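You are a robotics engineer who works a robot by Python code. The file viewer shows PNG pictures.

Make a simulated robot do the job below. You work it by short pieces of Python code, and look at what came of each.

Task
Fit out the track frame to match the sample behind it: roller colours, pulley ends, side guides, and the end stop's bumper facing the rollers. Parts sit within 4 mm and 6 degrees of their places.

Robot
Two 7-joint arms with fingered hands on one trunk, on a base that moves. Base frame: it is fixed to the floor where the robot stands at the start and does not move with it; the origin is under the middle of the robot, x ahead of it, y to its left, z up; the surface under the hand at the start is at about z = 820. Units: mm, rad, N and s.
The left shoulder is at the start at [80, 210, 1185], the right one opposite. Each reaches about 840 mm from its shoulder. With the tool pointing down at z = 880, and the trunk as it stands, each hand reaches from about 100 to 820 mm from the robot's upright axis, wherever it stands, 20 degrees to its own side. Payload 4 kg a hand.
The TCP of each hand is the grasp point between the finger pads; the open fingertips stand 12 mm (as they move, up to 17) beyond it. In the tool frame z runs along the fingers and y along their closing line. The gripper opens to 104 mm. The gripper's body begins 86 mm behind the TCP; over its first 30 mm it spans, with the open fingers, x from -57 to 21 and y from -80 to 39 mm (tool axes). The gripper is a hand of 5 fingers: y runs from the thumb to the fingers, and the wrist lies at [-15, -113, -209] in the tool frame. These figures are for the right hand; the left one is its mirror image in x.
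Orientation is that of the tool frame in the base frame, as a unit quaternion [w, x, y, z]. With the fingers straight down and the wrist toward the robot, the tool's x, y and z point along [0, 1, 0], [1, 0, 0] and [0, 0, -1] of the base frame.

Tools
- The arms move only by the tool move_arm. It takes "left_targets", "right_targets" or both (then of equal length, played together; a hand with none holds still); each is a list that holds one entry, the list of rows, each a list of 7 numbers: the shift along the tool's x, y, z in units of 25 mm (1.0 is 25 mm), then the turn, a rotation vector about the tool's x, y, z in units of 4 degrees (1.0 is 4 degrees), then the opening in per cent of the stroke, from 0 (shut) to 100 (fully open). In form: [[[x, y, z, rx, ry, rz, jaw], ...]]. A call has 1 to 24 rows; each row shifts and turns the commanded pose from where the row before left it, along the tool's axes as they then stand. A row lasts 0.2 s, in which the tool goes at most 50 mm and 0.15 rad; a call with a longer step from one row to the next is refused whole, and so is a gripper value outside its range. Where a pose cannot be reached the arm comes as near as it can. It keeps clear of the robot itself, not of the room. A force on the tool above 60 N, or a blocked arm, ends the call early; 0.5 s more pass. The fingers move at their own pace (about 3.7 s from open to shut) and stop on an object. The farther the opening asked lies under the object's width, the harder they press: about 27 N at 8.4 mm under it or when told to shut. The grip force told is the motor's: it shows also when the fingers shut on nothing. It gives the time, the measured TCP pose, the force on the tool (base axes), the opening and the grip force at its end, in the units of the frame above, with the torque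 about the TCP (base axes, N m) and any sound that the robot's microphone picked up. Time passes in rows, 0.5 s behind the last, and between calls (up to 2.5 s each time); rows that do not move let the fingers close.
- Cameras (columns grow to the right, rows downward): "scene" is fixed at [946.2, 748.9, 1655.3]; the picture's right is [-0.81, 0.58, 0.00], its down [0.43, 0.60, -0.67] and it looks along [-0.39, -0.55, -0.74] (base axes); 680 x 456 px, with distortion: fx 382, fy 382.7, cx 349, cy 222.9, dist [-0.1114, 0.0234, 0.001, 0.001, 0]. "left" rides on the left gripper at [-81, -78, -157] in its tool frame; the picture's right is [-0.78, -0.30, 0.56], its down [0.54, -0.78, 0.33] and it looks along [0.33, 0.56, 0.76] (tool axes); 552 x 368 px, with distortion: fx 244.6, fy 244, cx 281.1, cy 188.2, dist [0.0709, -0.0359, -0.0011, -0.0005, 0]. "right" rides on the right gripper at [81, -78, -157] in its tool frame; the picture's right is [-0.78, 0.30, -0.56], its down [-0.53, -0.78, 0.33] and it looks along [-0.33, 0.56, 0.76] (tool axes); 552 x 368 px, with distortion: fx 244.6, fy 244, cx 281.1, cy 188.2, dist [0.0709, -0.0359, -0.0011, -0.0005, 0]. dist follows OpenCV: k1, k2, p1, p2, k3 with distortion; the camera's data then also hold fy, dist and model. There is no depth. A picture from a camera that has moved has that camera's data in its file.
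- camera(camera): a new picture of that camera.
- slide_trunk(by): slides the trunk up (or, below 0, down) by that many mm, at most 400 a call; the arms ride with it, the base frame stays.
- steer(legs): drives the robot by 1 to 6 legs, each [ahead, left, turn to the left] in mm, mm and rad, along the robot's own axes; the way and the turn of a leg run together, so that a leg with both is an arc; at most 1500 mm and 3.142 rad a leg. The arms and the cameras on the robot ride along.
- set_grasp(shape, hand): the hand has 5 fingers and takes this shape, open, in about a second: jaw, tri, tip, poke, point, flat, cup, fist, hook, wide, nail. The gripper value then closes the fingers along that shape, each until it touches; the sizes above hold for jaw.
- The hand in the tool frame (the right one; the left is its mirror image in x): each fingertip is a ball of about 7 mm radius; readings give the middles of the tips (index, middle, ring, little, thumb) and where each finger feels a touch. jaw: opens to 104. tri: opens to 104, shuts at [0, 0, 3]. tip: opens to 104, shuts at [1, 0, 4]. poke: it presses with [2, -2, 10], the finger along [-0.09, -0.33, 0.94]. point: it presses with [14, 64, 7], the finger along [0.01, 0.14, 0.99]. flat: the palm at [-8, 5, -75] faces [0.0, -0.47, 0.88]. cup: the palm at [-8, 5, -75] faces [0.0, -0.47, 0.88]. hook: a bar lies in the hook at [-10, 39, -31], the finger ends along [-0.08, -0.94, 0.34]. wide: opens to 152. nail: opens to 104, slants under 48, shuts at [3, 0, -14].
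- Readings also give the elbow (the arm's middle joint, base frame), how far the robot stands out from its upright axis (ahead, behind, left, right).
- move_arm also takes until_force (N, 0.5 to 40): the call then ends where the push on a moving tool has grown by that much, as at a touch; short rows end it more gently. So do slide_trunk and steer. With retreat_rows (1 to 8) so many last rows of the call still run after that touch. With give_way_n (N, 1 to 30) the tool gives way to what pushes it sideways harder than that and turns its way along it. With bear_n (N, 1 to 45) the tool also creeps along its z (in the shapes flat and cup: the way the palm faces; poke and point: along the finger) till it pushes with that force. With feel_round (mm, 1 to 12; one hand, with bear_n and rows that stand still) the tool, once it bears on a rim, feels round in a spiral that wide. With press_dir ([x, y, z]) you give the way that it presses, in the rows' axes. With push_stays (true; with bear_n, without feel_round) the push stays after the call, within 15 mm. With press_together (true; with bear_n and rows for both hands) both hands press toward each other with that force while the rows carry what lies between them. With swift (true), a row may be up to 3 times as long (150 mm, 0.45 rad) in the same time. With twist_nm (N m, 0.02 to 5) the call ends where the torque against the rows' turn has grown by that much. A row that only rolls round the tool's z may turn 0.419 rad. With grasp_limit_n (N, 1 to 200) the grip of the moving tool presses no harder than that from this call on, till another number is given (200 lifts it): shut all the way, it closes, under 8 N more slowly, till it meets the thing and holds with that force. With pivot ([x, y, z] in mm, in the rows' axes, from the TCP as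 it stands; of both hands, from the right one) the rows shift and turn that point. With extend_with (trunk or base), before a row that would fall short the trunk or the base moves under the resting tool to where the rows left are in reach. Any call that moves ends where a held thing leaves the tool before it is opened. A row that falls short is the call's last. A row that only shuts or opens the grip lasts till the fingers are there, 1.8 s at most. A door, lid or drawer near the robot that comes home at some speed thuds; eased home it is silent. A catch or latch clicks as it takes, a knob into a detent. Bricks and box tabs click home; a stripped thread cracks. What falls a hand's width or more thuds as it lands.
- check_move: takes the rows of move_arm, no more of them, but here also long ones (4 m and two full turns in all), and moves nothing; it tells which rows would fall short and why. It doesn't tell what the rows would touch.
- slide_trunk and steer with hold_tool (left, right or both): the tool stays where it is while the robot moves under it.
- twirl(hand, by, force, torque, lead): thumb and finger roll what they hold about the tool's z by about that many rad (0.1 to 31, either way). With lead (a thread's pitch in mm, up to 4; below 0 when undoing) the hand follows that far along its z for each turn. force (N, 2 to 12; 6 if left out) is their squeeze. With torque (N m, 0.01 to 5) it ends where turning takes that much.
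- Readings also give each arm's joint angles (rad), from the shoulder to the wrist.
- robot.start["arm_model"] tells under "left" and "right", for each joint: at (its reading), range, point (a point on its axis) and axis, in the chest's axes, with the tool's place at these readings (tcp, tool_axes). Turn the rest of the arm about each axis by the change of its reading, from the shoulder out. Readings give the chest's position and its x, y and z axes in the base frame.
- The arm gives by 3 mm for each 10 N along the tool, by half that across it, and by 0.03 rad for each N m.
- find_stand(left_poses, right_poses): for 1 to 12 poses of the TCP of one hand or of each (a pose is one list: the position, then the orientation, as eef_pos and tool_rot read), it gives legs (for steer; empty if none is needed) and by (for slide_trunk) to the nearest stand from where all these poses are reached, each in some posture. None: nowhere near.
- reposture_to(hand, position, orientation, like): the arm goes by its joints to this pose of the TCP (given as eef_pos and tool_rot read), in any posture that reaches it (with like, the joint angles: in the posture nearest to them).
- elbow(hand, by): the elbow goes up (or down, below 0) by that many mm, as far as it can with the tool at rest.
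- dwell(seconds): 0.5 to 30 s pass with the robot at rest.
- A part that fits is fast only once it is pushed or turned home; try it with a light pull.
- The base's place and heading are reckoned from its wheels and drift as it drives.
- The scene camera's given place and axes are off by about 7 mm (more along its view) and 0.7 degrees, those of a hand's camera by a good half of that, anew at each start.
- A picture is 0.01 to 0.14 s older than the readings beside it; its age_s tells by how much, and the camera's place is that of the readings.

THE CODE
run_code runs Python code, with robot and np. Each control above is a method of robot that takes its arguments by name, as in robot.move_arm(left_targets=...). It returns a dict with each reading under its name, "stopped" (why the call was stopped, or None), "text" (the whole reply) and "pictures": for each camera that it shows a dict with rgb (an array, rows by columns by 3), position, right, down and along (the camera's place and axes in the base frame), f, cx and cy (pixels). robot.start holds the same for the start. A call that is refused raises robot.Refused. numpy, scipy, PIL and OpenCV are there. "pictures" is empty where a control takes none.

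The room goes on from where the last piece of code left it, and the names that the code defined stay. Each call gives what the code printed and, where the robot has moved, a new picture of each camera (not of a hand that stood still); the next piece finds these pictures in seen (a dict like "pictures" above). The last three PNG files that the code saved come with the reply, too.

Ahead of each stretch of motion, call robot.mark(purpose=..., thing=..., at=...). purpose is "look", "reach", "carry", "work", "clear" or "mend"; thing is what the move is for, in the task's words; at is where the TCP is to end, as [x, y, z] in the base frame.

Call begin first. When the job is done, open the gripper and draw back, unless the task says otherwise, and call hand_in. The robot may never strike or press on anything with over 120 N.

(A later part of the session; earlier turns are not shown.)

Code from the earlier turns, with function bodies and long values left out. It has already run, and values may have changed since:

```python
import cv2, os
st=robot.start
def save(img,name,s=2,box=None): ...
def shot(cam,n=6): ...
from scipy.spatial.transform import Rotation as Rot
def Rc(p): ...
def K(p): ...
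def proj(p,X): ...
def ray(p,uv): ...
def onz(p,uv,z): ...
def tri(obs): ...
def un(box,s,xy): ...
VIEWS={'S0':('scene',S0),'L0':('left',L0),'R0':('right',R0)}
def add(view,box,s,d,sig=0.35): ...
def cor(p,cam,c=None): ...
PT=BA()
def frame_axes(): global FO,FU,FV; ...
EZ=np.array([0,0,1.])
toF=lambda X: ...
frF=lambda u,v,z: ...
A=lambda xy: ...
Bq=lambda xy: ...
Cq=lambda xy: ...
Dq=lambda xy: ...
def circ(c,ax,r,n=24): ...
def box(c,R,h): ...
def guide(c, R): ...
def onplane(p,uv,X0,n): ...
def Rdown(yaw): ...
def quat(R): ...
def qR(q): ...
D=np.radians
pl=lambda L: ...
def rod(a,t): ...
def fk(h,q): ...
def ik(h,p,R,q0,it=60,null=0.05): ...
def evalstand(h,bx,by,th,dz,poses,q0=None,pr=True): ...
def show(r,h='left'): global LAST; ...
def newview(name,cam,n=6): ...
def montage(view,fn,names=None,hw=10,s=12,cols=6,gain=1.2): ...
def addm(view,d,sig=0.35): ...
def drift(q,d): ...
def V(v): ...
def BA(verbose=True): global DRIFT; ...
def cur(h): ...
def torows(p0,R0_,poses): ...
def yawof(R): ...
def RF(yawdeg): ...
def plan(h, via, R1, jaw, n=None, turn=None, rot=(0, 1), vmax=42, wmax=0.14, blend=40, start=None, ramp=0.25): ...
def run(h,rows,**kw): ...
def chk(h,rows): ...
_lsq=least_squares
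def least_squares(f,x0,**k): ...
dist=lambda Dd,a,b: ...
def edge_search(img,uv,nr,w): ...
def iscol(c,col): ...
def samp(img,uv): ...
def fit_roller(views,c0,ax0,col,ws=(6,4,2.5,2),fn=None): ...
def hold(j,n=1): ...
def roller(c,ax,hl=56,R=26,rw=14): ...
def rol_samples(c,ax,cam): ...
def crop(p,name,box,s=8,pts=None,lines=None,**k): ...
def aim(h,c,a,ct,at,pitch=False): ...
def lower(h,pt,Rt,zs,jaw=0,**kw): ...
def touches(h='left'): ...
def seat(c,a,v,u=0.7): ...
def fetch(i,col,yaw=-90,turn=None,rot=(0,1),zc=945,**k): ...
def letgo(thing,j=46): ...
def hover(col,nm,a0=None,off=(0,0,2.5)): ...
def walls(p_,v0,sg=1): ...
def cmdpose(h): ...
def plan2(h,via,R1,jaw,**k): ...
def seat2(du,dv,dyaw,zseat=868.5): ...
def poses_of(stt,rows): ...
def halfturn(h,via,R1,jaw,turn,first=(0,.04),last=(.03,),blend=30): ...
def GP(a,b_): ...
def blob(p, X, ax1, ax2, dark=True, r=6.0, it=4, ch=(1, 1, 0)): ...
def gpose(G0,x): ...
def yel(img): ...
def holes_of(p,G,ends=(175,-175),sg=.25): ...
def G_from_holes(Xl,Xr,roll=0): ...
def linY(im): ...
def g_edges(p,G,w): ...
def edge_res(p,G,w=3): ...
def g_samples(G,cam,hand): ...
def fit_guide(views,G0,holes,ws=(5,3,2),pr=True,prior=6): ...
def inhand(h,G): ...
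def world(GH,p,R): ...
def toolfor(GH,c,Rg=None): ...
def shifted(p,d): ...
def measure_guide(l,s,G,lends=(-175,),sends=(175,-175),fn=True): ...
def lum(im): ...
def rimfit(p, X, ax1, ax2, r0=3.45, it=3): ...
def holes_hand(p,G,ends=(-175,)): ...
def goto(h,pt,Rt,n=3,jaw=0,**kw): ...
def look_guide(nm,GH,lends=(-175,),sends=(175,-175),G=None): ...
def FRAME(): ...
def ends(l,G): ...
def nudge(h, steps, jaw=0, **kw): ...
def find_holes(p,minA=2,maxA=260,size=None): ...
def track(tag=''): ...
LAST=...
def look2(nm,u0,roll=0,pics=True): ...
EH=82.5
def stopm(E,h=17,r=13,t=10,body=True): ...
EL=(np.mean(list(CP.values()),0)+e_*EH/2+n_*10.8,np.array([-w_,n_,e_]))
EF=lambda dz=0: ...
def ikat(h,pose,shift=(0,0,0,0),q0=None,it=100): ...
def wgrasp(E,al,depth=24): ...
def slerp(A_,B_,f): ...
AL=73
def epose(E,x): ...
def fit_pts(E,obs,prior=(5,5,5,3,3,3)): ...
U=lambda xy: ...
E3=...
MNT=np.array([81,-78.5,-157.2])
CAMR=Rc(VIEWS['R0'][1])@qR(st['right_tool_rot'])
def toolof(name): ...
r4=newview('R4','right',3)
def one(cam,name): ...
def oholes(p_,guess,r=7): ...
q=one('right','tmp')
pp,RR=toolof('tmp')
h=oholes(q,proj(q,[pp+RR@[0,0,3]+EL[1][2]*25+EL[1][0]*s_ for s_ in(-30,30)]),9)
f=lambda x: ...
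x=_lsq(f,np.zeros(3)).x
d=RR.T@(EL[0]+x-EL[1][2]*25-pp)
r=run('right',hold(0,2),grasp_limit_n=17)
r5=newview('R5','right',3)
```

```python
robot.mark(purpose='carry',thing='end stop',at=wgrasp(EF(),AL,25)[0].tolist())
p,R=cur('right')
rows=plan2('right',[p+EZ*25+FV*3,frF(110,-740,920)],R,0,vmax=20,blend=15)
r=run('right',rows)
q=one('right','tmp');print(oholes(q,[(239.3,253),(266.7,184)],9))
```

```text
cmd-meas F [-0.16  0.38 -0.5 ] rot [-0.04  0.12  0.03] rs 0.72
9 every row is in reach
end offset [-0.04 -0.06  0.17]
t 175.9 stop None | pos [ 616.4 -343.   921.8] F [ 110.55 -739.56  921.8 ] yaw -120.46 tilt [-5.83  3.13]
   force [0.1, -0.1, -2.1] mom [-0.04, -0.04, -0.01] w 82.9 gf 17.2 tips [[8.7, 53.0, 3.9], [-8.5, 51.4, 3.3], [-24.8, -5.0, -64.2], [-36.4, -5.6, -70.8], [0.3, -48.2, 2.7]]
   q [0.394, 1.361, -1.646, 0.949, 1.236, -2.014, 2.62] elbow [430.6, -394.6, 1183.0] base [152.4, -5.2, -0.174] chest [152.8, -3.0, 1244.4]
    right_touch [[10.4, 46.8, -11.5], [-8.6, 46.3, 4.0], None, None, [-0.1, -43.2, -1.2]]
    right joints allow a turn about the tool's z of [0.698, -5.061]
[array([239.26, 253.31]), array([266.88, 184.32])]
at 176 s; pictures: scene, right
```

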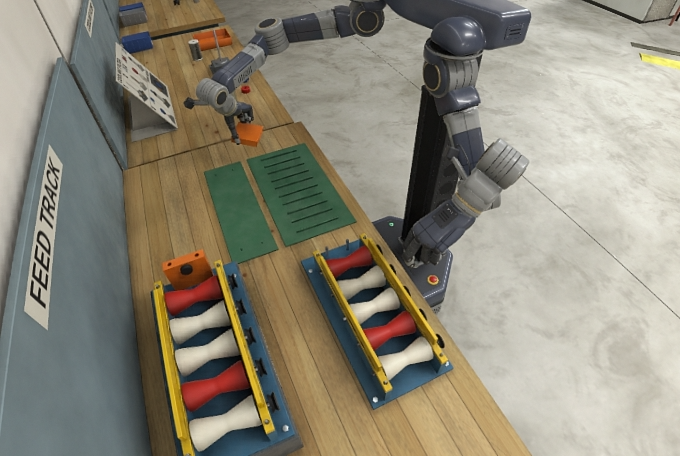

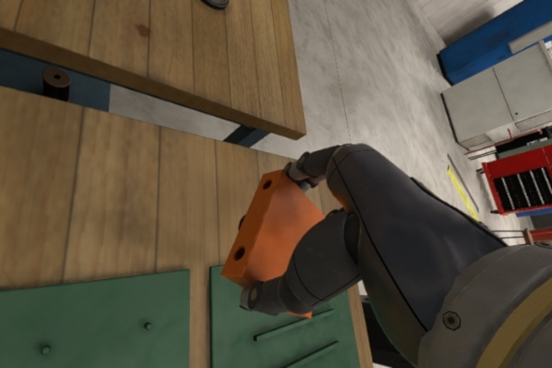

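```python
stt=cmdpose('right');B_=wgrasp(EF(),AL,25)
def es_path(n,ya,ti,pe,z1):
    p0,Ra=stt;dy=(yawof(B_[1])-yawof(Ra));rest=Rot.from_matrix((rod(EZ,dy)@Ra).T@B_[1]).as_rotvec()
    w=np.minimum(1,np.minimum(np.arange(1,n+1),np.arange(n,0,-1))/3.);out=[]
    for f in np.cumsum(w)/w.sum():
        a=np.clip((f-ya[0])/(ya[1]-ya[0]),0,1);b=np.clip((f-ti[0])/(ti[1]-ti[0]),0,1)
        pp=p0+(pe-p0)*f;pp[2]=p0[2]+(z1-p0[2])*np.sin(min(1,f*1.6)*np.pi/2);pp=pp+FU*25*np.sin(np.pi*f)
        out.append((pp,rod(EZ,dy*a)@Ra@Rot.from_rotvec(rest*b).as_matrix(),0))
    return out
for ya,ti in (((0,1),(0,1)),((0,.85),(.3,1))):
    PP=es_path(24,ya,ti,frF(15,-300,0),985);q=LAST['right_joint angles'];rows=torows(*stt,PP)
    print('max turn',D(4*np.linalg.norm(np.array(rows)[:,3:6],axis=1).max()))
    for i,P_ in enumerate(PP):
        q,e,mg,el=ikat('right',P_[:2],q0=q,it=8)
        if i%3==2: print(i,q,'%.1f %.2f'%(e,mg),el.round())
    chk('right',rows)
```

```text
cmd-meas F [-0.94 -0.21 -1.82] rot [ 0.28 -0.11 -0.16] rs 0.80
max turn 0.11465337190538184
2 [ 0.31  1.56 -1.96  1.15  1.47 -1.81  2.75] 0.0 0.20 [ -48. -805. 1251.]
5 [ 0.24  1.63 -1.97  1.42  1.32 -1.75  2.88] 0.0 0.12 [ -42. -784. 1272.]
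8 [ 0.22  1.53 -1.85  1.64  0.97 -1.81  2.91] 0.0 0.09 [ -39. -780. 1239.]
11 [ 0.24  1.27 -1.71  1.8   0.48 -1.86  2.75] 0.0 0.15 [ -53. -784. 1160.]
14 [ 0.32  0.91 -1.61  1.9  -0.03 -1.67  2.45] 0.0 0.34 [-107. -788. 1063.]
17 [ 0.45  0.61 -1.6   1.92 -0.29 -1.22  2.22] 0.0 0.65 [-182. -788.  999.]
20 [ 0.54  0.46 -1.59  1.82 -0.25 -0.72  2.05] 0.0 0.75 [-224. -781.  976.]
23 [ 0.48  0.45 -1.53  1.69 -0.07 -0.42  1.93] 0.0 0.87 [-220. -774.  975.]
24 every row is in reach
right fingertips at the last pose, as now bent (base frame): [[653.0, 103.0, 992.0], [652.0, 98.0, 975.0], [583.0, 39.0, 980.0], [580.0, 30.0, 970.0], [553.0, 118.0, 984.0]]
max turn 0.14426497316635567
2 [ 0.28  1.56 -1.97  1.04  1.54 -1.84  2.58] 0.0 0.17 [ -45. -797. 1250.]
5 [ 0.16  1.66 -2.03  1.18  1.54 -1.77  2.47] 0.0 0.24 [ -37. -761. 1281.]
8 [ 0.11  1.71 -1.99  1.4   1.38 -1.69  2.48] 0.0 0.32 [ -36. -747. 1296.]
11 [ 0.18  1.63 -1.87  1.7   0.98 -1.61  2.56] 0.0 0.39 [ -37. -767. 1268.]
14 [ 0.32  1.34 -1.76  1.89  0.47 -1.47  2.42] 0.0 0.53 [ -55. -806. 1181.]
17 [ 0.51  1.01 -1.72  1.91  0.16 -1.02  2.14] 0.0 0.65 [-113. -837. 1088.]
20 [ 0.55  0.72 -1.67  1.79  0.09 -0.6   1.96] 0.0 0.77 [-167. -818. 1022.]
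23 [ 0.48  0.44 -1.52  1.69 -0.05 -0.42  1.89] 0.0 0.87 [-224. -771.  973.]
24 every row is in reach
right fingertips at the last pose, as now bent (base frame): [[654.0, 104.0, 992.0], [652.0, 99.0, 975.0], [583.0, 39.0, 979.0], [580.0, 30.0, 970.0], [554.0, 118.0, 983.0]]
at 176 s; pictures: scene
```

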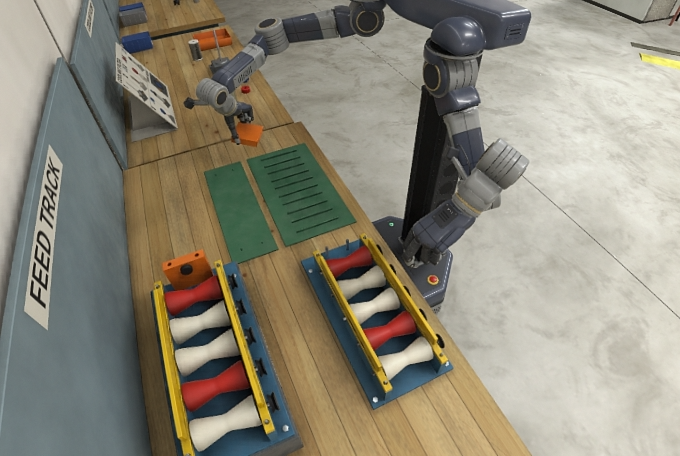

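```python
PP=es_path(200,(0,.85),(.3,1),frF(10,-280,0),975)
w=np.minimum(1,np.minimum(np.arange(1,18),np.arange(17,0,-1))/2.5);w=np.r_[w,w];ii=np.round(np.cumsum(w)/w.sum()*199).astype(int)
rows=torows(*stt,[PP[i] for i in ii])
r=run('right',rows[:17]);assert r['stopped'] is None and touches('right')>=2
r=run('right',rows[17:])
r6=newview('R6','right',3);l=newview('L40','left',6);s=newview('S40','scene',4);cmdpose('right')
print(oholes(r6,[(239.3,253),(266.7,184)],9))
```

```text
t 179.8 stop None | pos [ 630.7 -109.   973.1] F [  83.16 -506.73  973.1 ] yaw -48.84 tilt [12.19 10.76]
   force [-0.2, 0.3, -2.3] mom [0.06, -0.01, 0.01] w 82.9 gf 17.6 tips [[8.7, 53.0, 3.9], [-8.5, 51.4, 3.3], [-24.8, -5.0, -64.2], [-36.4, -5.6, -70.8], [0.3, -48.2, 2.7]]
   q [0.12, 1.693, -1.955, 1.707, 1.038, -1.545, 2.639] elbow [470.3, -327.1, 1285.5] base [152.4, -5.2, -0.174] chest [152.1, -1.1, 1243.6]
    right_touch [[9.5, 46.6, -11.4], [-8.5, 47.3, 3.8], None, None, [-0.8, -42.8, -1.1]]
    right joints allow a turn about the tool's z of [0.873, -6.109]
t 183.7 stop None | pos [598.9 127.2 974.7] F [  10.01 -279.9   974.7 ] yaw -0.31 tilt [ 0.27 54.74]
   force [-0.4, -0.3, -1.1] mom [-0.01, 0.01, -0.03] w 82.1 gf 17.1 tips [[8.7, 53.0, 3.9], [-8.5, 51.4, 3.3], [-24.9, -4.0, -66.5], [-36.4, -5.6, -70.8], [0.3, -48.2, 2.7]]
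   q [0.36, 0.689, -1.705, 1.648, -0.44, -0.513, 2.571] elbow [347.2, -339.3, 1015.5] base [152.4, -5.2, -0.174] chest [152.8, -1.9, 1245.9]
    right_touch [[9.6, 46.9, -10.9], [-8.9, 46.8, 4.2], None, None, [1.3, -42.6, -0.9]]
    right joints allow a turn about the tool's z of [2.443, -0.349]
right noise 1.2909855 None
left noise 2.5493839 None
scene noise 0.6346706 None
cmd-meas F [ 0.18 -0.14 -0.34] rot [ 0.11 -0.17  0.17] rs 0.78
[array([238.6 , 253.18]), array([262.82, 182.95])]
at 184 s; pictures: scene, right
```

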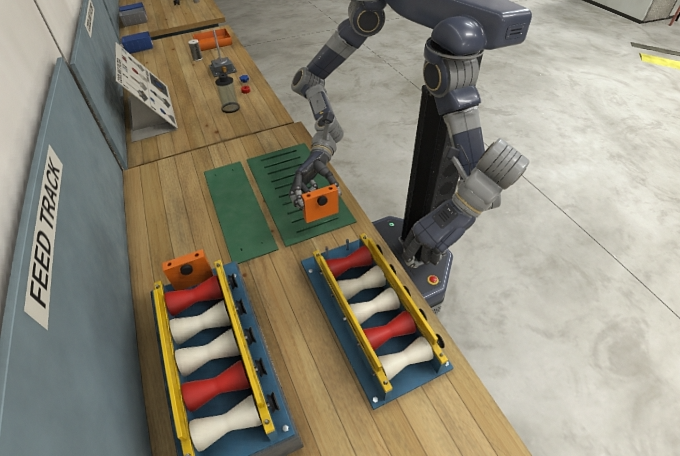

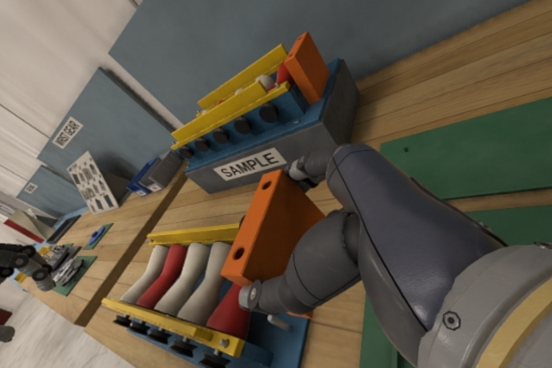

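```python
HW,HT=45.,10.6
def e_samples(E,cam):
    c,R=E;d=(cam-(c-R[2]*EH/2))@R.T;h=np.array([HW,HT,EH/2]);S=[]
    vis=lambda k,s:d[k]*s>h[k]
    for k in range(3):
        i,j=[a for a in range(3) if a!=k]
        for si in (-1,1):
            for sj in (-1,1):
                if vis(i,si)!=vis(j,sj):
                    for t in np.arange(-h[k]+5,h[k]-4.9,4.):
                        X=np.zeros(3);X[i]=si*(h[i]-.2);X[j]=sj*(h[j]-.2);X[k]=t;S.append(np.r_[X,np.eye(3)[k]])
    S=np.array(S);S[:,2]-=EH/2;return S
def fit_stop(views,E0,pts=(),ws=(4,2.5,2),prior=(5,5,5,3,3,3),pr=True):
    x=np.zeros(6+len(views))
    for w in ws:
        E=epose(E0,x[:6]);data=[]
        for p_ in views:
            hand=p_['f']<300;S=e_samples(E,p_['position']);X=E[0]+S[:,:3]@E[1];uv=proj(p_,X);t=proj(p_,X+S[:,3:]@E[1])-uv;nr=np.c_[t[:,1],-t[:,0]];nr/=np.linalg.norm(nr,axis=1)[:,None]
            nr*=np.sign(((uv-proj(p_,E[0]-E[1][2]*EH/2))*nr).sum(1))[:,None];im=p_['f32'];f=(im/255)**2.2*400
            off,mx=edge_search(f,uv,nr,w if hand else min(w,2));tg=uv+off[:,None]*nr
            ci=samp(im,tg-(2.5 if hand else 1.5)*nr);co=samp(im,tg+(3 if hand else 2)*nr);grey=(np.ptp(co,axis=1)<0.3*co.max(1))&(co.max(1)<120)
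            org=lambda c:(c[:,2]<.4*c[:,0])&(c[:,1]<.6*c[:,0])&(c[:,1]>.3*c[:,0])
            ok=(mx>6)&org(ci)&~org(co)&~grey&~iscol(co,'red')&(uv[:,0]<im.shape[1]-5)&(uv[:,1]>4)
            data.append((p_,S,ok,tg,nr))
        def rr(x):
            E=epose(E0,x[:6]);r=[(((proj(p_,E[0]+S[:,:3]@E[1])-tg)*nr).sum(1)[ok]+x[6+i])/.6 for i,(p_,S,ok,tg,nr) in enumerate(data)]
            return np.concatenate(r+[(proj(p_,E[0]+np.array(X)@E[1])[0]-uv)/sg for p_,X,uv,sg in pts]+[x[:6]/np.array(prior),x[6:]/.25])
        s_=_lsq(rr,x,loss='soft_l1');x=s_.x
    E=epose(E0,x[:6]);c,R=E
    if pr: print('mouths far',toF(c+R[0]*30-R[2]*EH),'near',toF(c-R[0]*30-R[2]*EH),'lean u,v',np.degrees([R[2]@FU,R[2]@FV]),'yaw %.2f'%np.degrees(R[0]@FV),'n',[int(d[2].sum()) for d in data],'med %.2f'%(np.median(np.abs(s_.fun))*.6),'bias',x[6:],[np.round(proj(p_,c+np.array(X)@R)[0]-uv,1).tolist() for p_,X,uv,sg in pts])
    return E
def eholes(p_,E,sg=.25):
    return [(p_,(s_,0,0),blob(p_,E[0]+E[1][0]*s_,E[1][0],E[1][1],r=8.5,ch=(1,0,0))[0],sg) for s_ in (-30,30)]
pp,RR=toolof('R6');EHd=(B_[1].T@(EF()[0]-B_[0])+[0,0,-1.5],EF()[1]@B_[1]);E=world(EHd,pp,RR)
E=fit_stop([r6,s],E,eholes(r6,E)+eholes(s,E));fit_stop([r6],E,eholes(r6,E));fit_stop([s],E,eholes(s,E))
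crop(r6,'a.png',(200,150,350,368),5,lines=stopm(E),gain=1.4,step=20,pts=[PT['ep_n_top'],PT['gp_nr_top']])
crop(s,'b.png',(290,170,355,235),13,lines=stopm(E),gain=1.1)
```

```text
mouths far [  42.04 -278.57  916.73] near [ -17.95 -279.16  916.09] lean u,v [-0.63  0.97] yaw 0.56 n [30, 31] med 0.17 bias [ 0.52 -0.21] [[-0.1, 0.0], [0.2, -0.1], [0.4, -0.0], [0.3, -0.1]]
mouths far [  42.1  -278.96  916.76] near [ -17.89 -279.67  916.08] lean u,v [-0.66  1.38] yaw 0.67 n [30] med 0.11 bias [0.45] [[-0.1, -0.0], [0.0, -0.1]]
mouths far [  38.74 -277.55  913.27] near [ -21.24 -277.07  914.31] lean u,v [ 0.97 -2.85] yaw -0.46 n [38] med 0.46 bias [-0.58] [[0.3, -0.4], [0.1, -0.3]]
at 184 s; pictures: a.png, b.png
```

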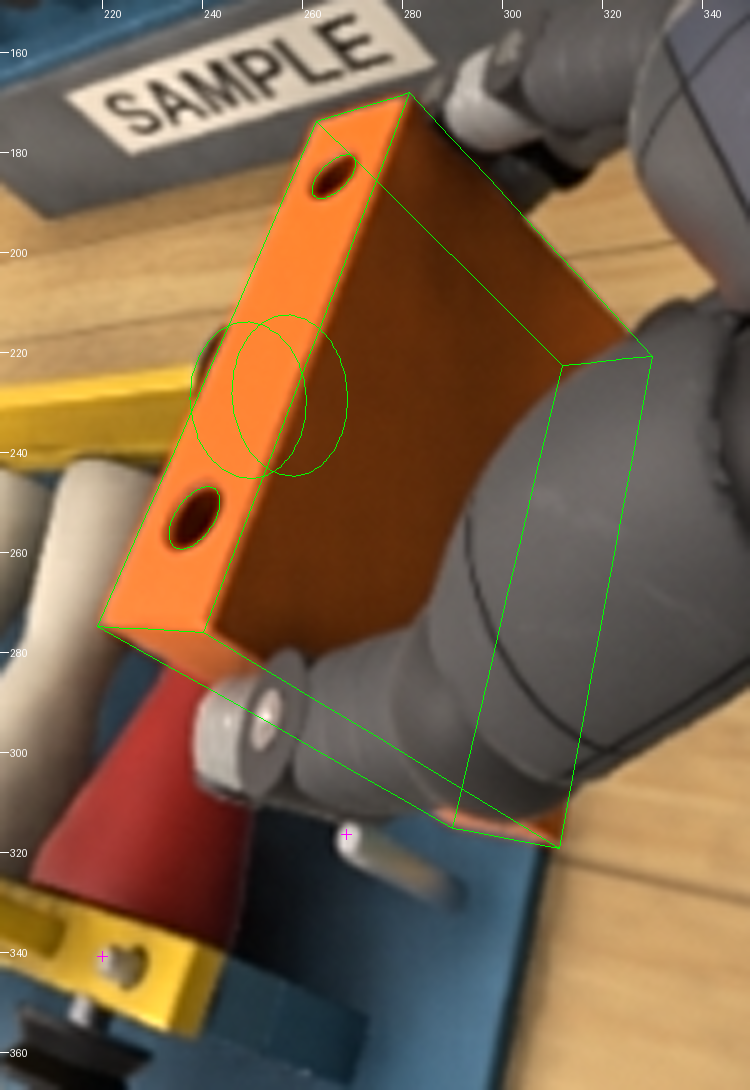

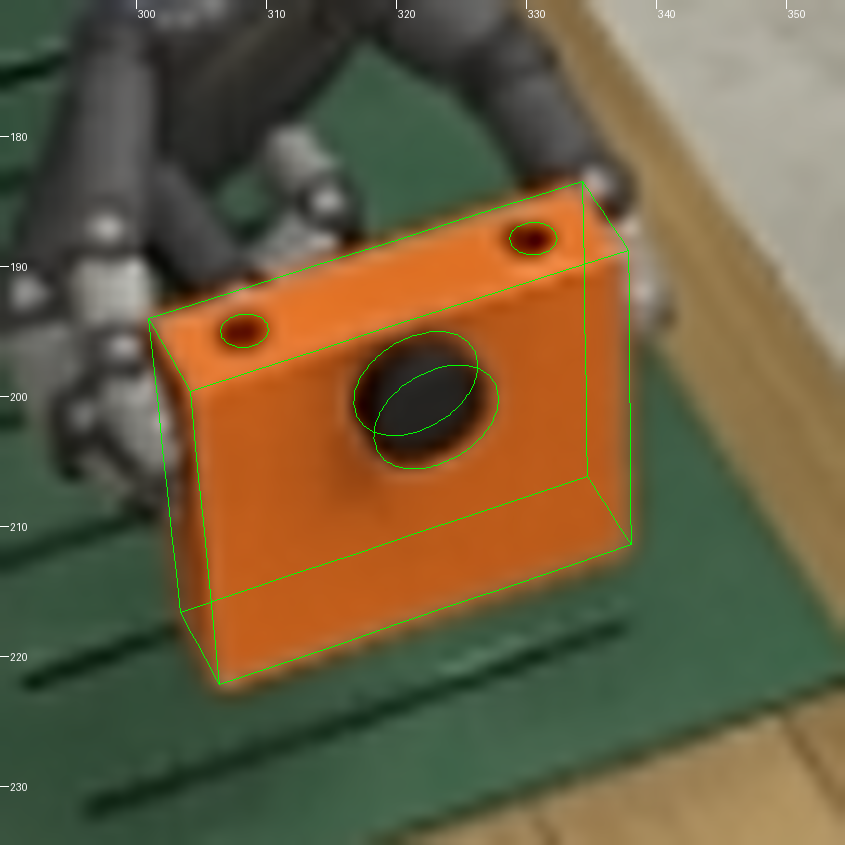

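```python
EHn=(RR.T@(E[0]-pp),E[1]@RR)
pt,Rt=toolfor(EHn,frF(0.1,-204.3,881+EH),np.array([FU,FV,EZ])@rod(FU,D(-.6)).T);print(toF(pt))
rows=plan2('right',[pt+EZ*18,pt],Rt,0,vmax=14,blend=25)
r=run('right',rows)
def look_stop(nm):
    r_=newview('R'+nm,'right',3);l=newview('L'+nm,'left',8);s=newview('S'+nm,'scene',4);cmdpose('right');pp,RR=toolof('R'+nm);print('tcp now',toF(pp))
    E=world(EHn,pp,RR);E=fit_stop([r_,s,l],E,eholes(r_,E)+eholes(s,E))
    fit_stop([r_],E,eholes(r_,E));fit_stop([s,l],E,eholes(s,E))
    PINS=[circ(frF(u,-205,z),EZ,rr,14) for u in(-29.9,30.1) for z,rr in((827.4,3.5),(870.2,2.5))];MO=[circ(E[0]+E[1][0]*u-E[1][2]*EH,E[1][2],4.6,14) for u in(-30,30)]
    crop(r_,'a.png',(200,150,380,368),5,lines=stopm(E)+PINS+MO,gain=1.4,step=20)
    crop(s,'b.png',(305,205,370,270),13,lines=stopm(E)+PINS+MO,gain=1.1)
    crop(l,'c.png',(430,0,552,140),9,lines=stopm(E)+PINS+MO,gain=1.2)
    return E
E=look_stop('41')
```

```text
[  -0.21 -207.09  939.84]
cmd-meas F [ 0.18 -0.14 -0.34] rot [ 0.11 -0.17  0.17] rs 0.78
9 every row is in reach
end offset [-0.13 -0.11 -0.04]
t 186.0 stop None | pos [600.9 200.4 939.8] F [  -1.  -207.5  939.8] yaw -0.81 tilt [ 0.58 54.74]
   force [0.1, 0.1, -1.7] mom [-0.01, -0.03, 0.0] w 82.3 gf 16.5 tips [[8.7, 53.0, 3.9], [-8.5, 51.4, 3.3], [-24.9, -4.0, -66.5], [-36.4, -5.6, -70.8], [0.3, -48.2, 2.7]]
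   q [-0.058, 0.534, -1.337, 1.382, -0.607, -0.482, 2.587] elbow [337.0, -261.3, 984.3] base [152.4, -5.2, -0.174] chest [152.6, -1.4, 1245.8]
    right_touch [[10.2, 47.7, -11.1], [-8.7, 47.2, 3.7], None, None, [0.4, -43.3, -1.1]]
    right joints allow a turn about the tool's z of [2.618, -0.175]
right noise 2.3866937 None
left noise 4.253373 None
scene noise 0.63570035 None
cmd-meas F [ 0.58  0.21 -0.02] rot [ 0.42 -0.02  0.17] rs 0.80
tcp now [  -0.32 -207.71  940.45]
mouths far [  31.55 -204.36  880.25] near [ -28.45 -204.32  879.7 ] lean u,v [-0.53  0.77] yaw -0.04 n [31, 27, 50] med 0.17 bias [0.84 0.21 0.82] [[0.2, -0.5], [0.1, 0.3], [0.0, 0.7], [0.1, 0.7]]
mouths far [  32.07 -205.09  881.04] near [ -27.91 -204.23  879.83] lean u,v [-1.15  0.73] yaw -0.82 n [34] med 0.14 bias [0.55] [[-0.2, -0.0], [0.1, -0.1]]
mouths far [  29.62 -202.83  881.27] near [ -30.38 -202.9   881.99] lean u,v [0.68 0.29] yaw 0.07 n [30, 47] med 0.20 bias [-0.26  0.21] [[0.2, 0.2], [0.2, 0.6]]
at 186 s; pictures: scene, right, a.png, b.png, c.png
```

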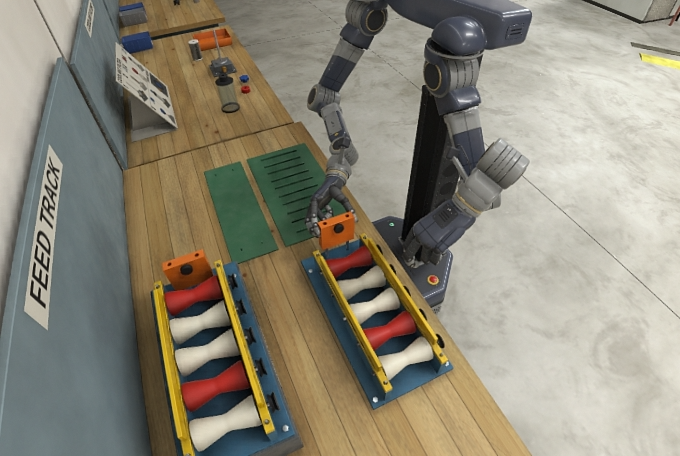

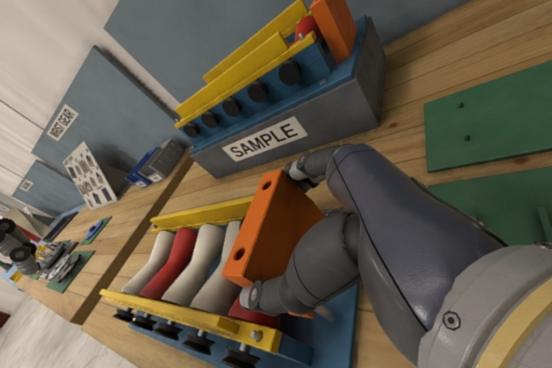

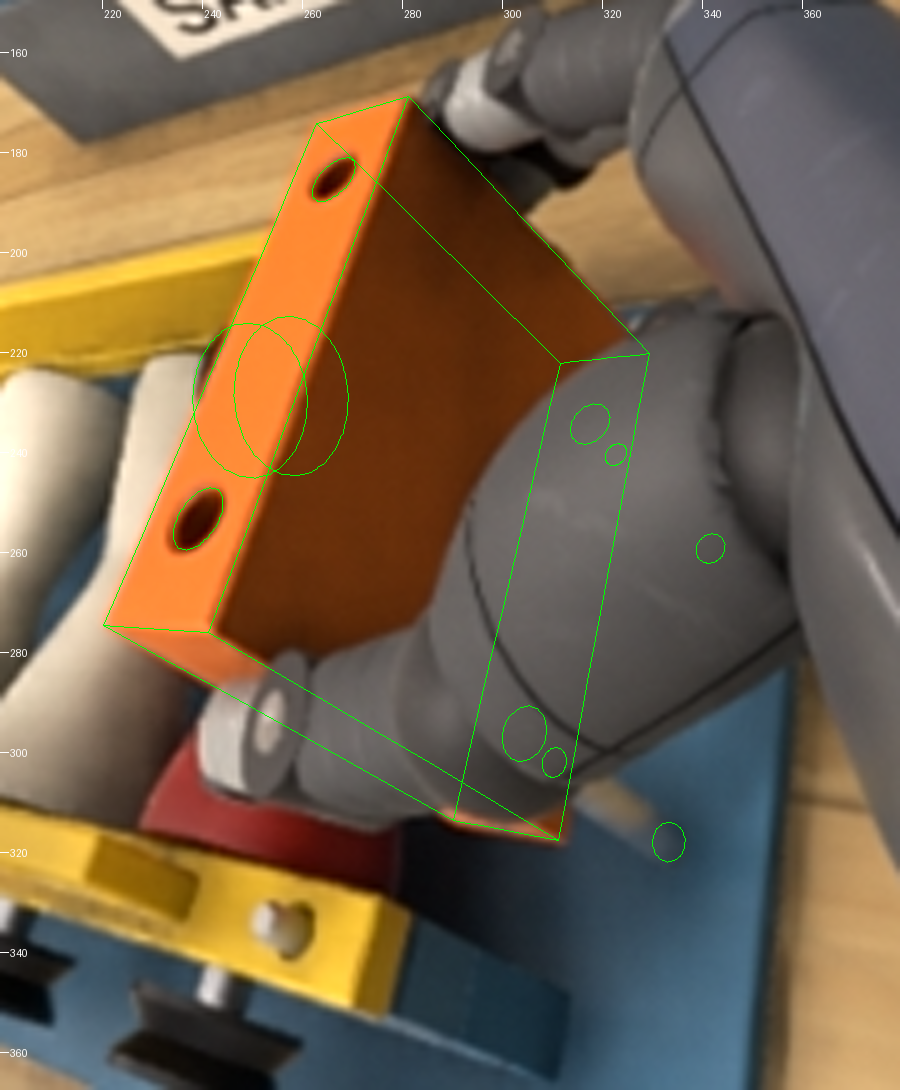

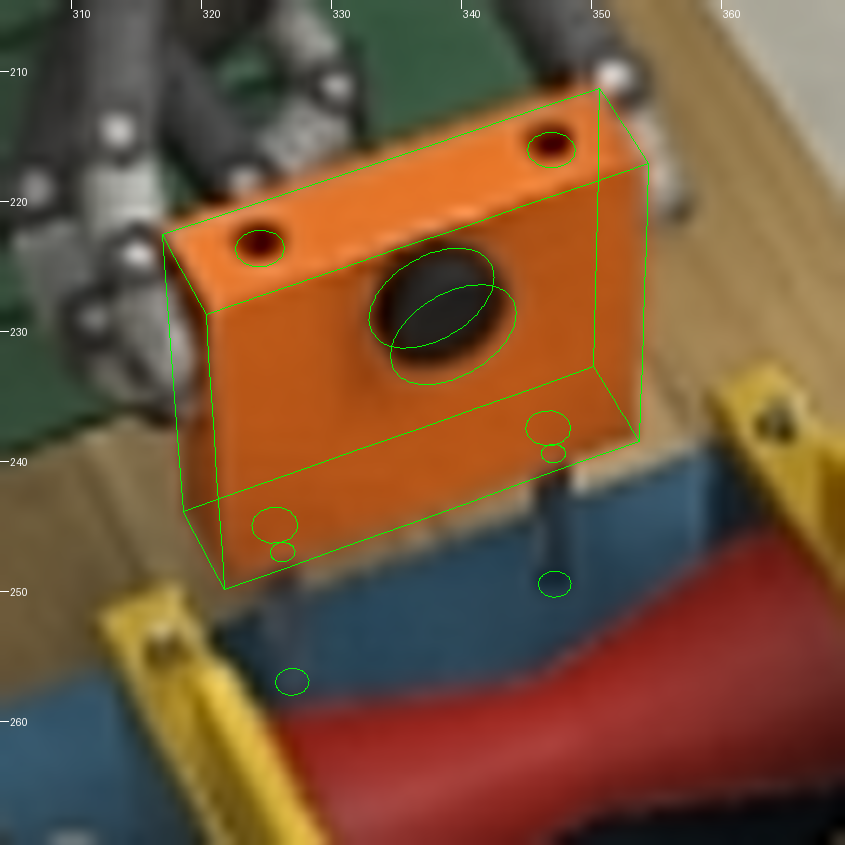

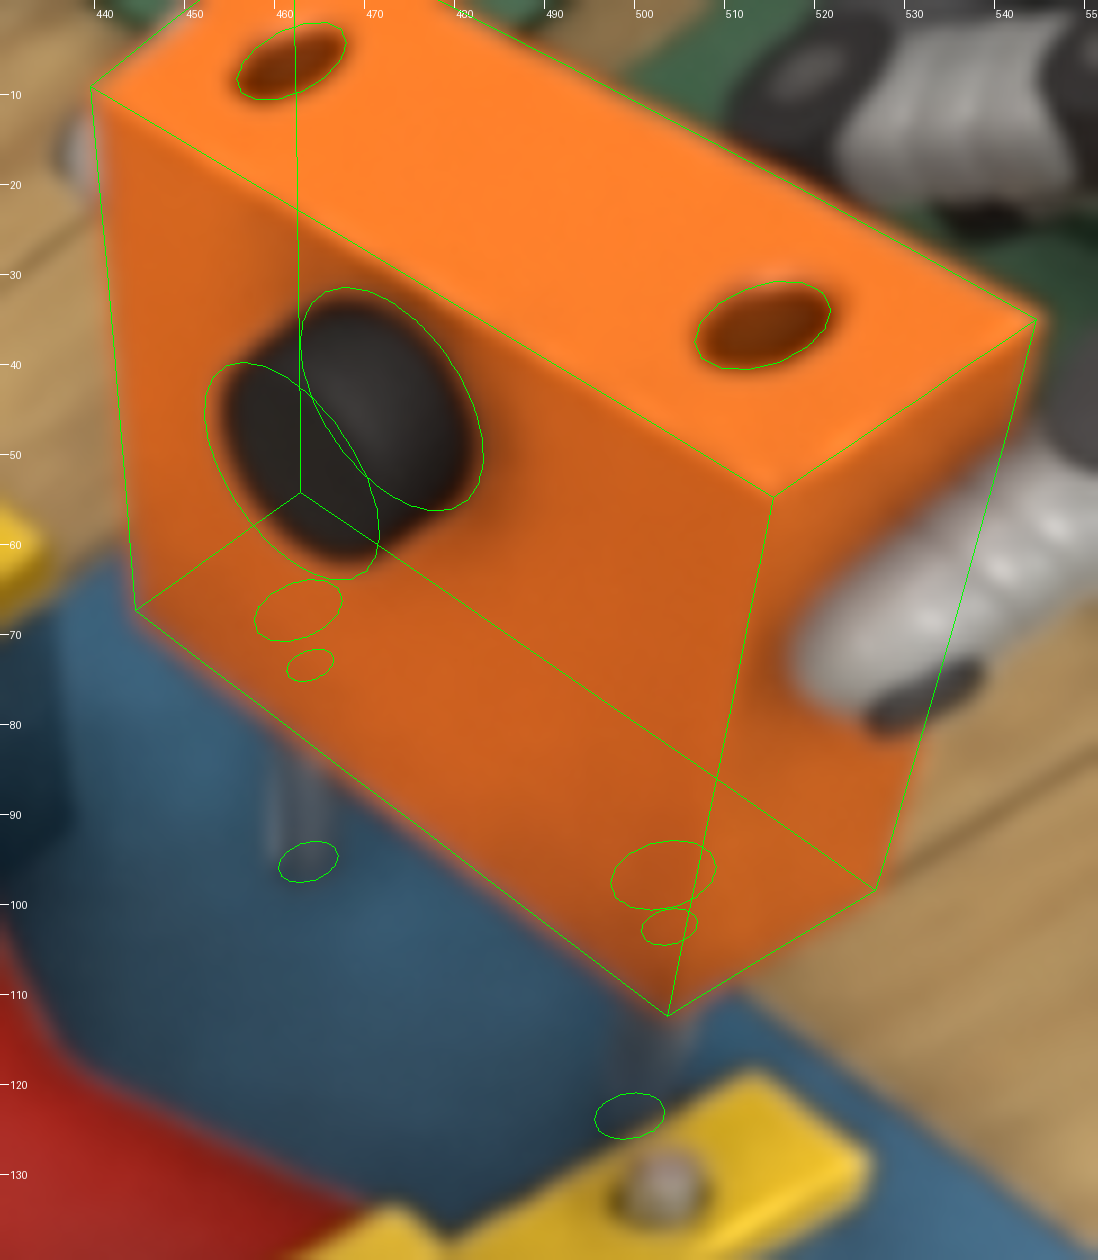

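```python
import inspect
p,R=cur('right'); print(toF(p)); print(np.round(np.array([FU,FV,EZ])@R,3))
```

```text
[  -1.  -207.5  939.8]
[[ 0.01  1.    0.01]
 [ 0.29 -0.01  0.95]
 [ 0.95 -0.01 -0.29]]
at 186 s; pictures: none, as the robot has not moved
```

```python
robot.mark(purpose='carry',thing='end stop',at=[float(x) for x in frF(-1.2,-208.3,888)])
r=nudge('right',[(-0.5,-0.5,-3,0,0,0),(-0.7,-0.7,-6,0,0,0)]+[(-0.7,-0.7,-z,0,0,0) for z in (8,10,12,14,16,18)],until_force=4)
touches('right')
```

```text
t 188.2 stop None | pos [601.2 199.7 922.8] F [  -0.58 -208.14  922.8 ] yaw -0.69 tilt [ 0.45 54.88]
   force [-1.3, -0.2, -1.7] mom [-0.03, 0.07, 0.0] w 82.3 gf 17.1 tips [[8.2, 52.9, 4.0], [-8.5, 51.4, 3.3], [-24.9, -4.0, -66.5], [-36.4, -5.6, -70.8], [0.3, -48.2, 2.7]]
   q [-0.096, 0.459, -1.237, 1.328, -0.698, -0.403, 2.592] elbow [319.6, -252.4, 972.1] base [152.3, -5.2, -0.174] chest [152.4, -1.2, 1245.6]
    right_touch [[9.2, 46.7, -11.0], [-9.2, 46.4, 3.5], None, None, [-0.3, -42.8, -1.0]]
    right joints allow a turn about the tool's z of [2.967, -0.175]
at 188 s; pictures: scene, right
```

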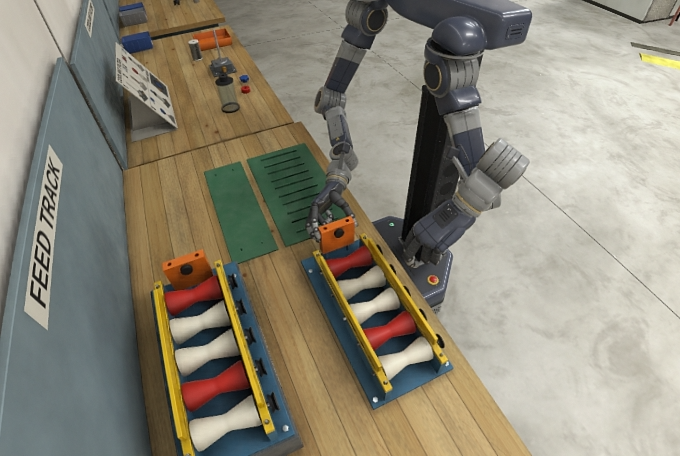

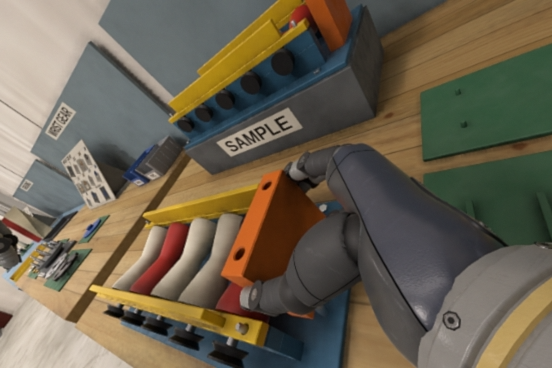

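```python
E=look_stop('42')
```

```text
right noise 3.9592683 None
left noise 3.9569955 None
scene noise 0.63538855 None
cmd-meas F [-0.53  0.39 -1.03] rot [-0.02 -0.07 -0.13] rs 0.71
tcp now [  -0.21 -207.44  921.7 ]
mouths far [  30.7  -204.44  861.61] near [ -29.3  -204.54  861.43] lean u,v [-0.18  0.63] yaw 0.09 n [27, 49, 53] med 0.21 bias [ 0.66 -0.05  0.91] [[0.0, -0.1], [0.1, 0.2], [0.2, 0.8], [0.2, 0.7]]
mouths far [  30.75 -205.55  862.13] near [ -29.24 -205.43  861.76] lean u,v [-0.35  1.06] yaw -0.11 n [28] med 0.13 bias [0.47] [[-0.1, -0.1], [0.1, -0.1]]
mouths far [  28.63 -202.61  863.51] near [ -31.37 -202.85  864.08] lean u,v [0.54 0.17] yaw 0.23 n [53, 57] med 0.18 bias [-0.46  0.34] [[0.8, 0.3], [0.7, 0.4]]
at 188 s; pictures: scene, a.png, b.png, c.png
```

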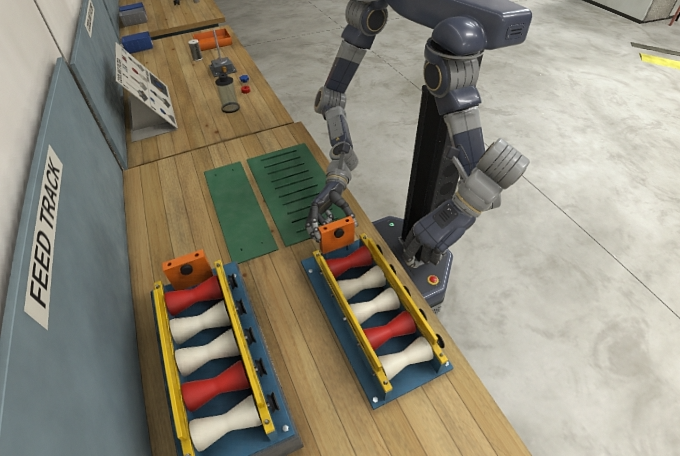

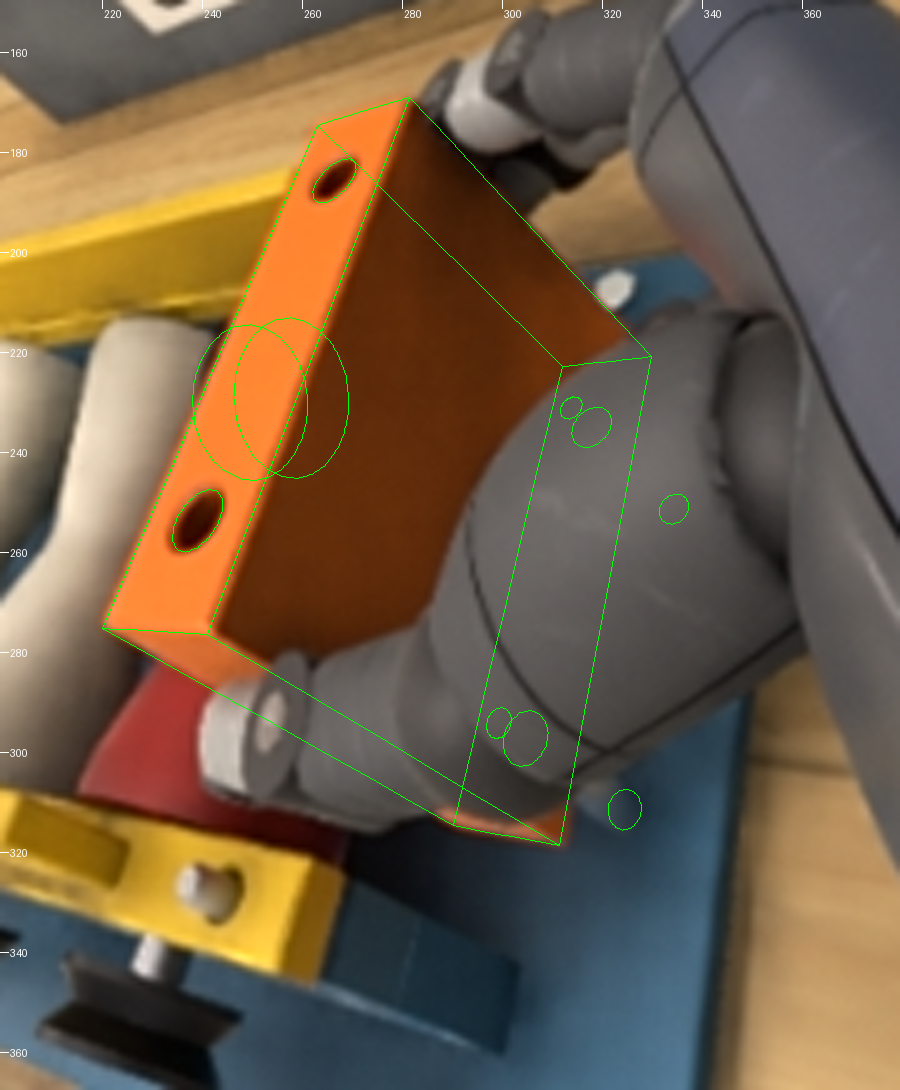

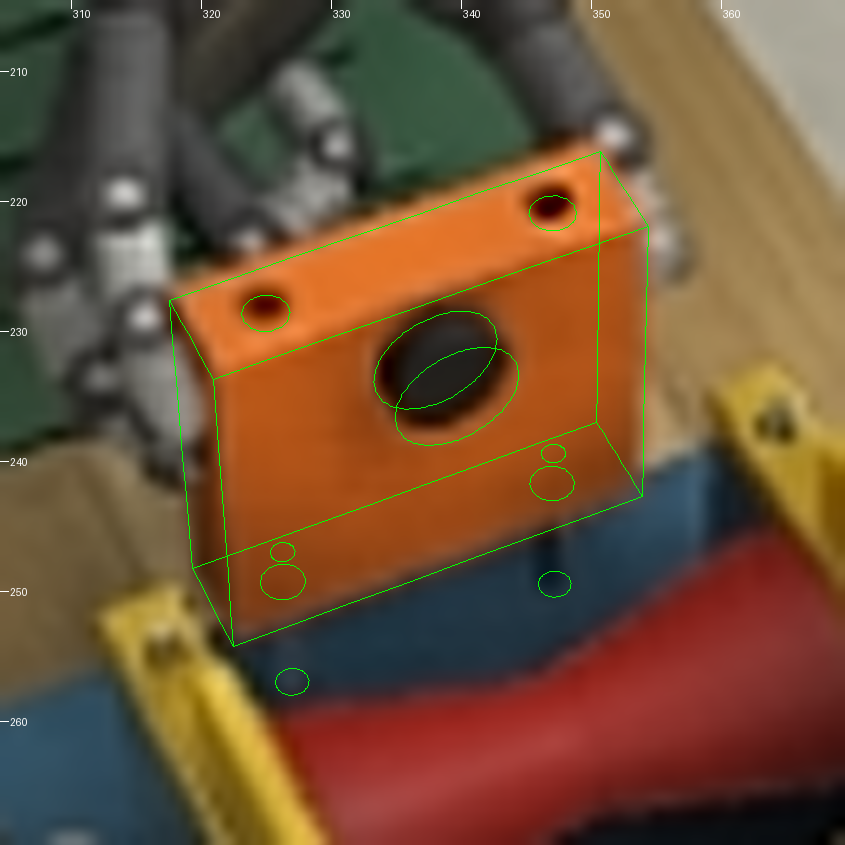

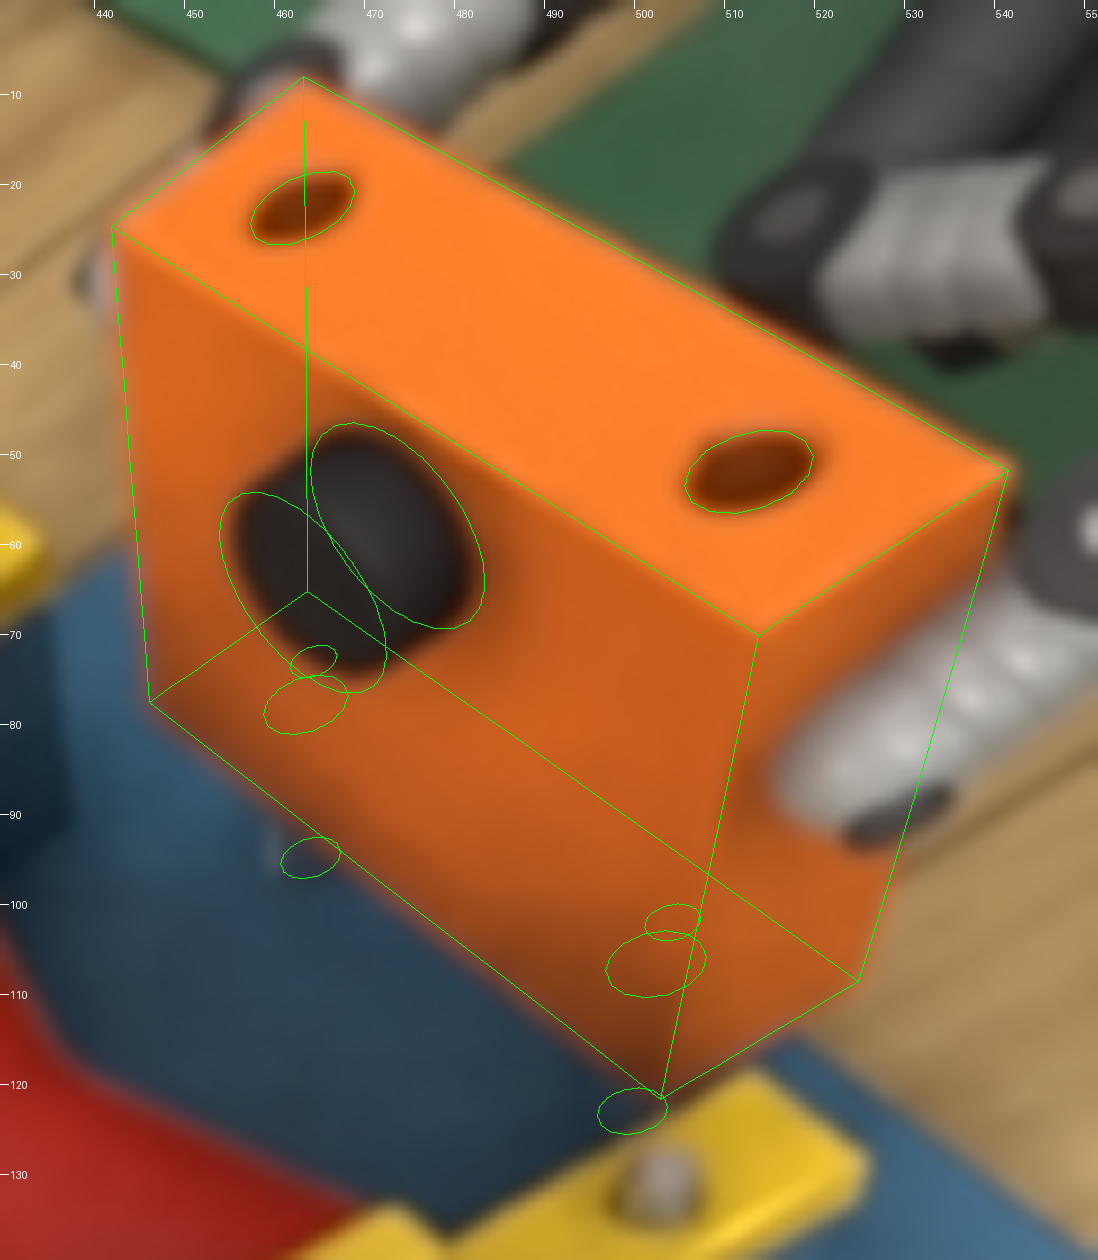

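```python
robot.mark(purpose='carry',thing='end stop',at=[float(x) for x in frF(-0.8,-207.9,887)])
zs=(4,8,12,16,20,24,27,30,32,33.5,35,36,37)
r=nudge('right',[(0,-0.6*min(z,24)/24,-z,0,0,0) for z in zs],until_force=5)
touches('right')
```

```text
t 191.3 stop stopped in row 13 (right hand): the force on the tool changed by as much as was asked; the commanded pose now lies on the row's line, as far along as the tool got | pos [601.1 199.6 889.2] F [  -0.66 -208.25  889.2 ] yaw -0.82 tilt [ 0.55 54.87]
   force [0.0, -0.5, 1.1] mom [0.04, 0.12, -0.01] w 82.3 gf 17.5 tips [[9.3, 52.9, 4.4], [-8.5, 51.4, 3.3], [-24.9, -4.0, -66.5], [-36.4, -5.6, -70.8], [0.3, -48.2, 2.7]]
   q [-0.243, 0.353, -0.979, 1.22, -0.906, -0.274, 2.651] elbow [286.5, -234.7, 960.5] base [152.4, -5.2, -0.174] chest [152.3, -1.5, 1245.7]
    right_touch [[9.5, 47.0, -11.1], [-7.7, 47.8, 4.4], None, None, [0.1, -42.8, -0.1]]
    right joints allow a turn about the tool's z of [3.142, 0.0]
    stopped in row 13 (right hand) the force on the tool changed by as much as was asked; the commanded pose now lies on the row's line, as far along as the tool got
at 191 s; pictures: scene, right
```

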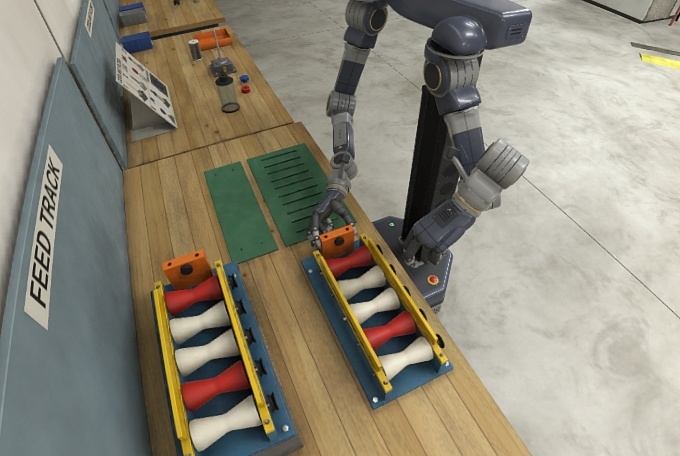

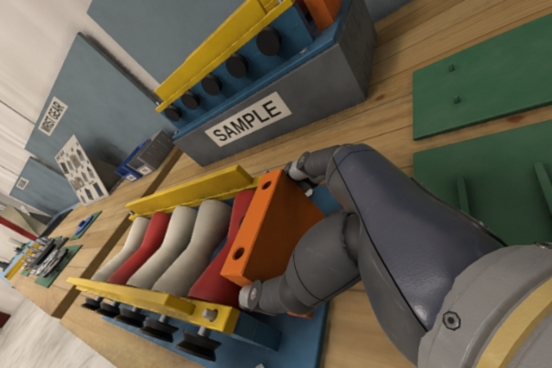

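```python
E=look_stop('43')
```

```text
right noise 1.5823376 None
left noise 4.4703884 None
scene noise 0.6362996 None
cmd-meas F [-0.34 -0.02 -0.71] rot [-0.05 -0.12  0.06] rs 0.68
tcp now [  -1.06 -209.4   889.19]
mouths far [  30.62 -203.98  828.8 ] near [ -29.38 -204.23  828.75] lean u,v [-0.05 -0.18] yaw 0.24 n [13, 35, 59] med 0.18 bias [1.06 0.11 0.59] [[0.4, -0.7], [-0.1, 0.5], [0.1, 0.7], [0.1, 0.8]]
mouths far [  29.92 -207.38  830.49] near [ -30.08 -207.32  830.11] lean u,v [-0.36  0.79] yaw -0.05 n [18] med 0.18 bias [0.24] [[0.0, -0.0], [-0.1, -0.1]]
mouths far [  29.7  -202.41  830.6 ] near [ -30.3  -202.4   831.46] lean u,v [ 0.82 -0.87] yaw -0.02 n [36, 59] med 0.15 bias [-0.06 -0.07] [[0.1, 0.3], [0.1, 0.6]]
at 191 s; pictures: scene, a.png, b.png, c.png
```

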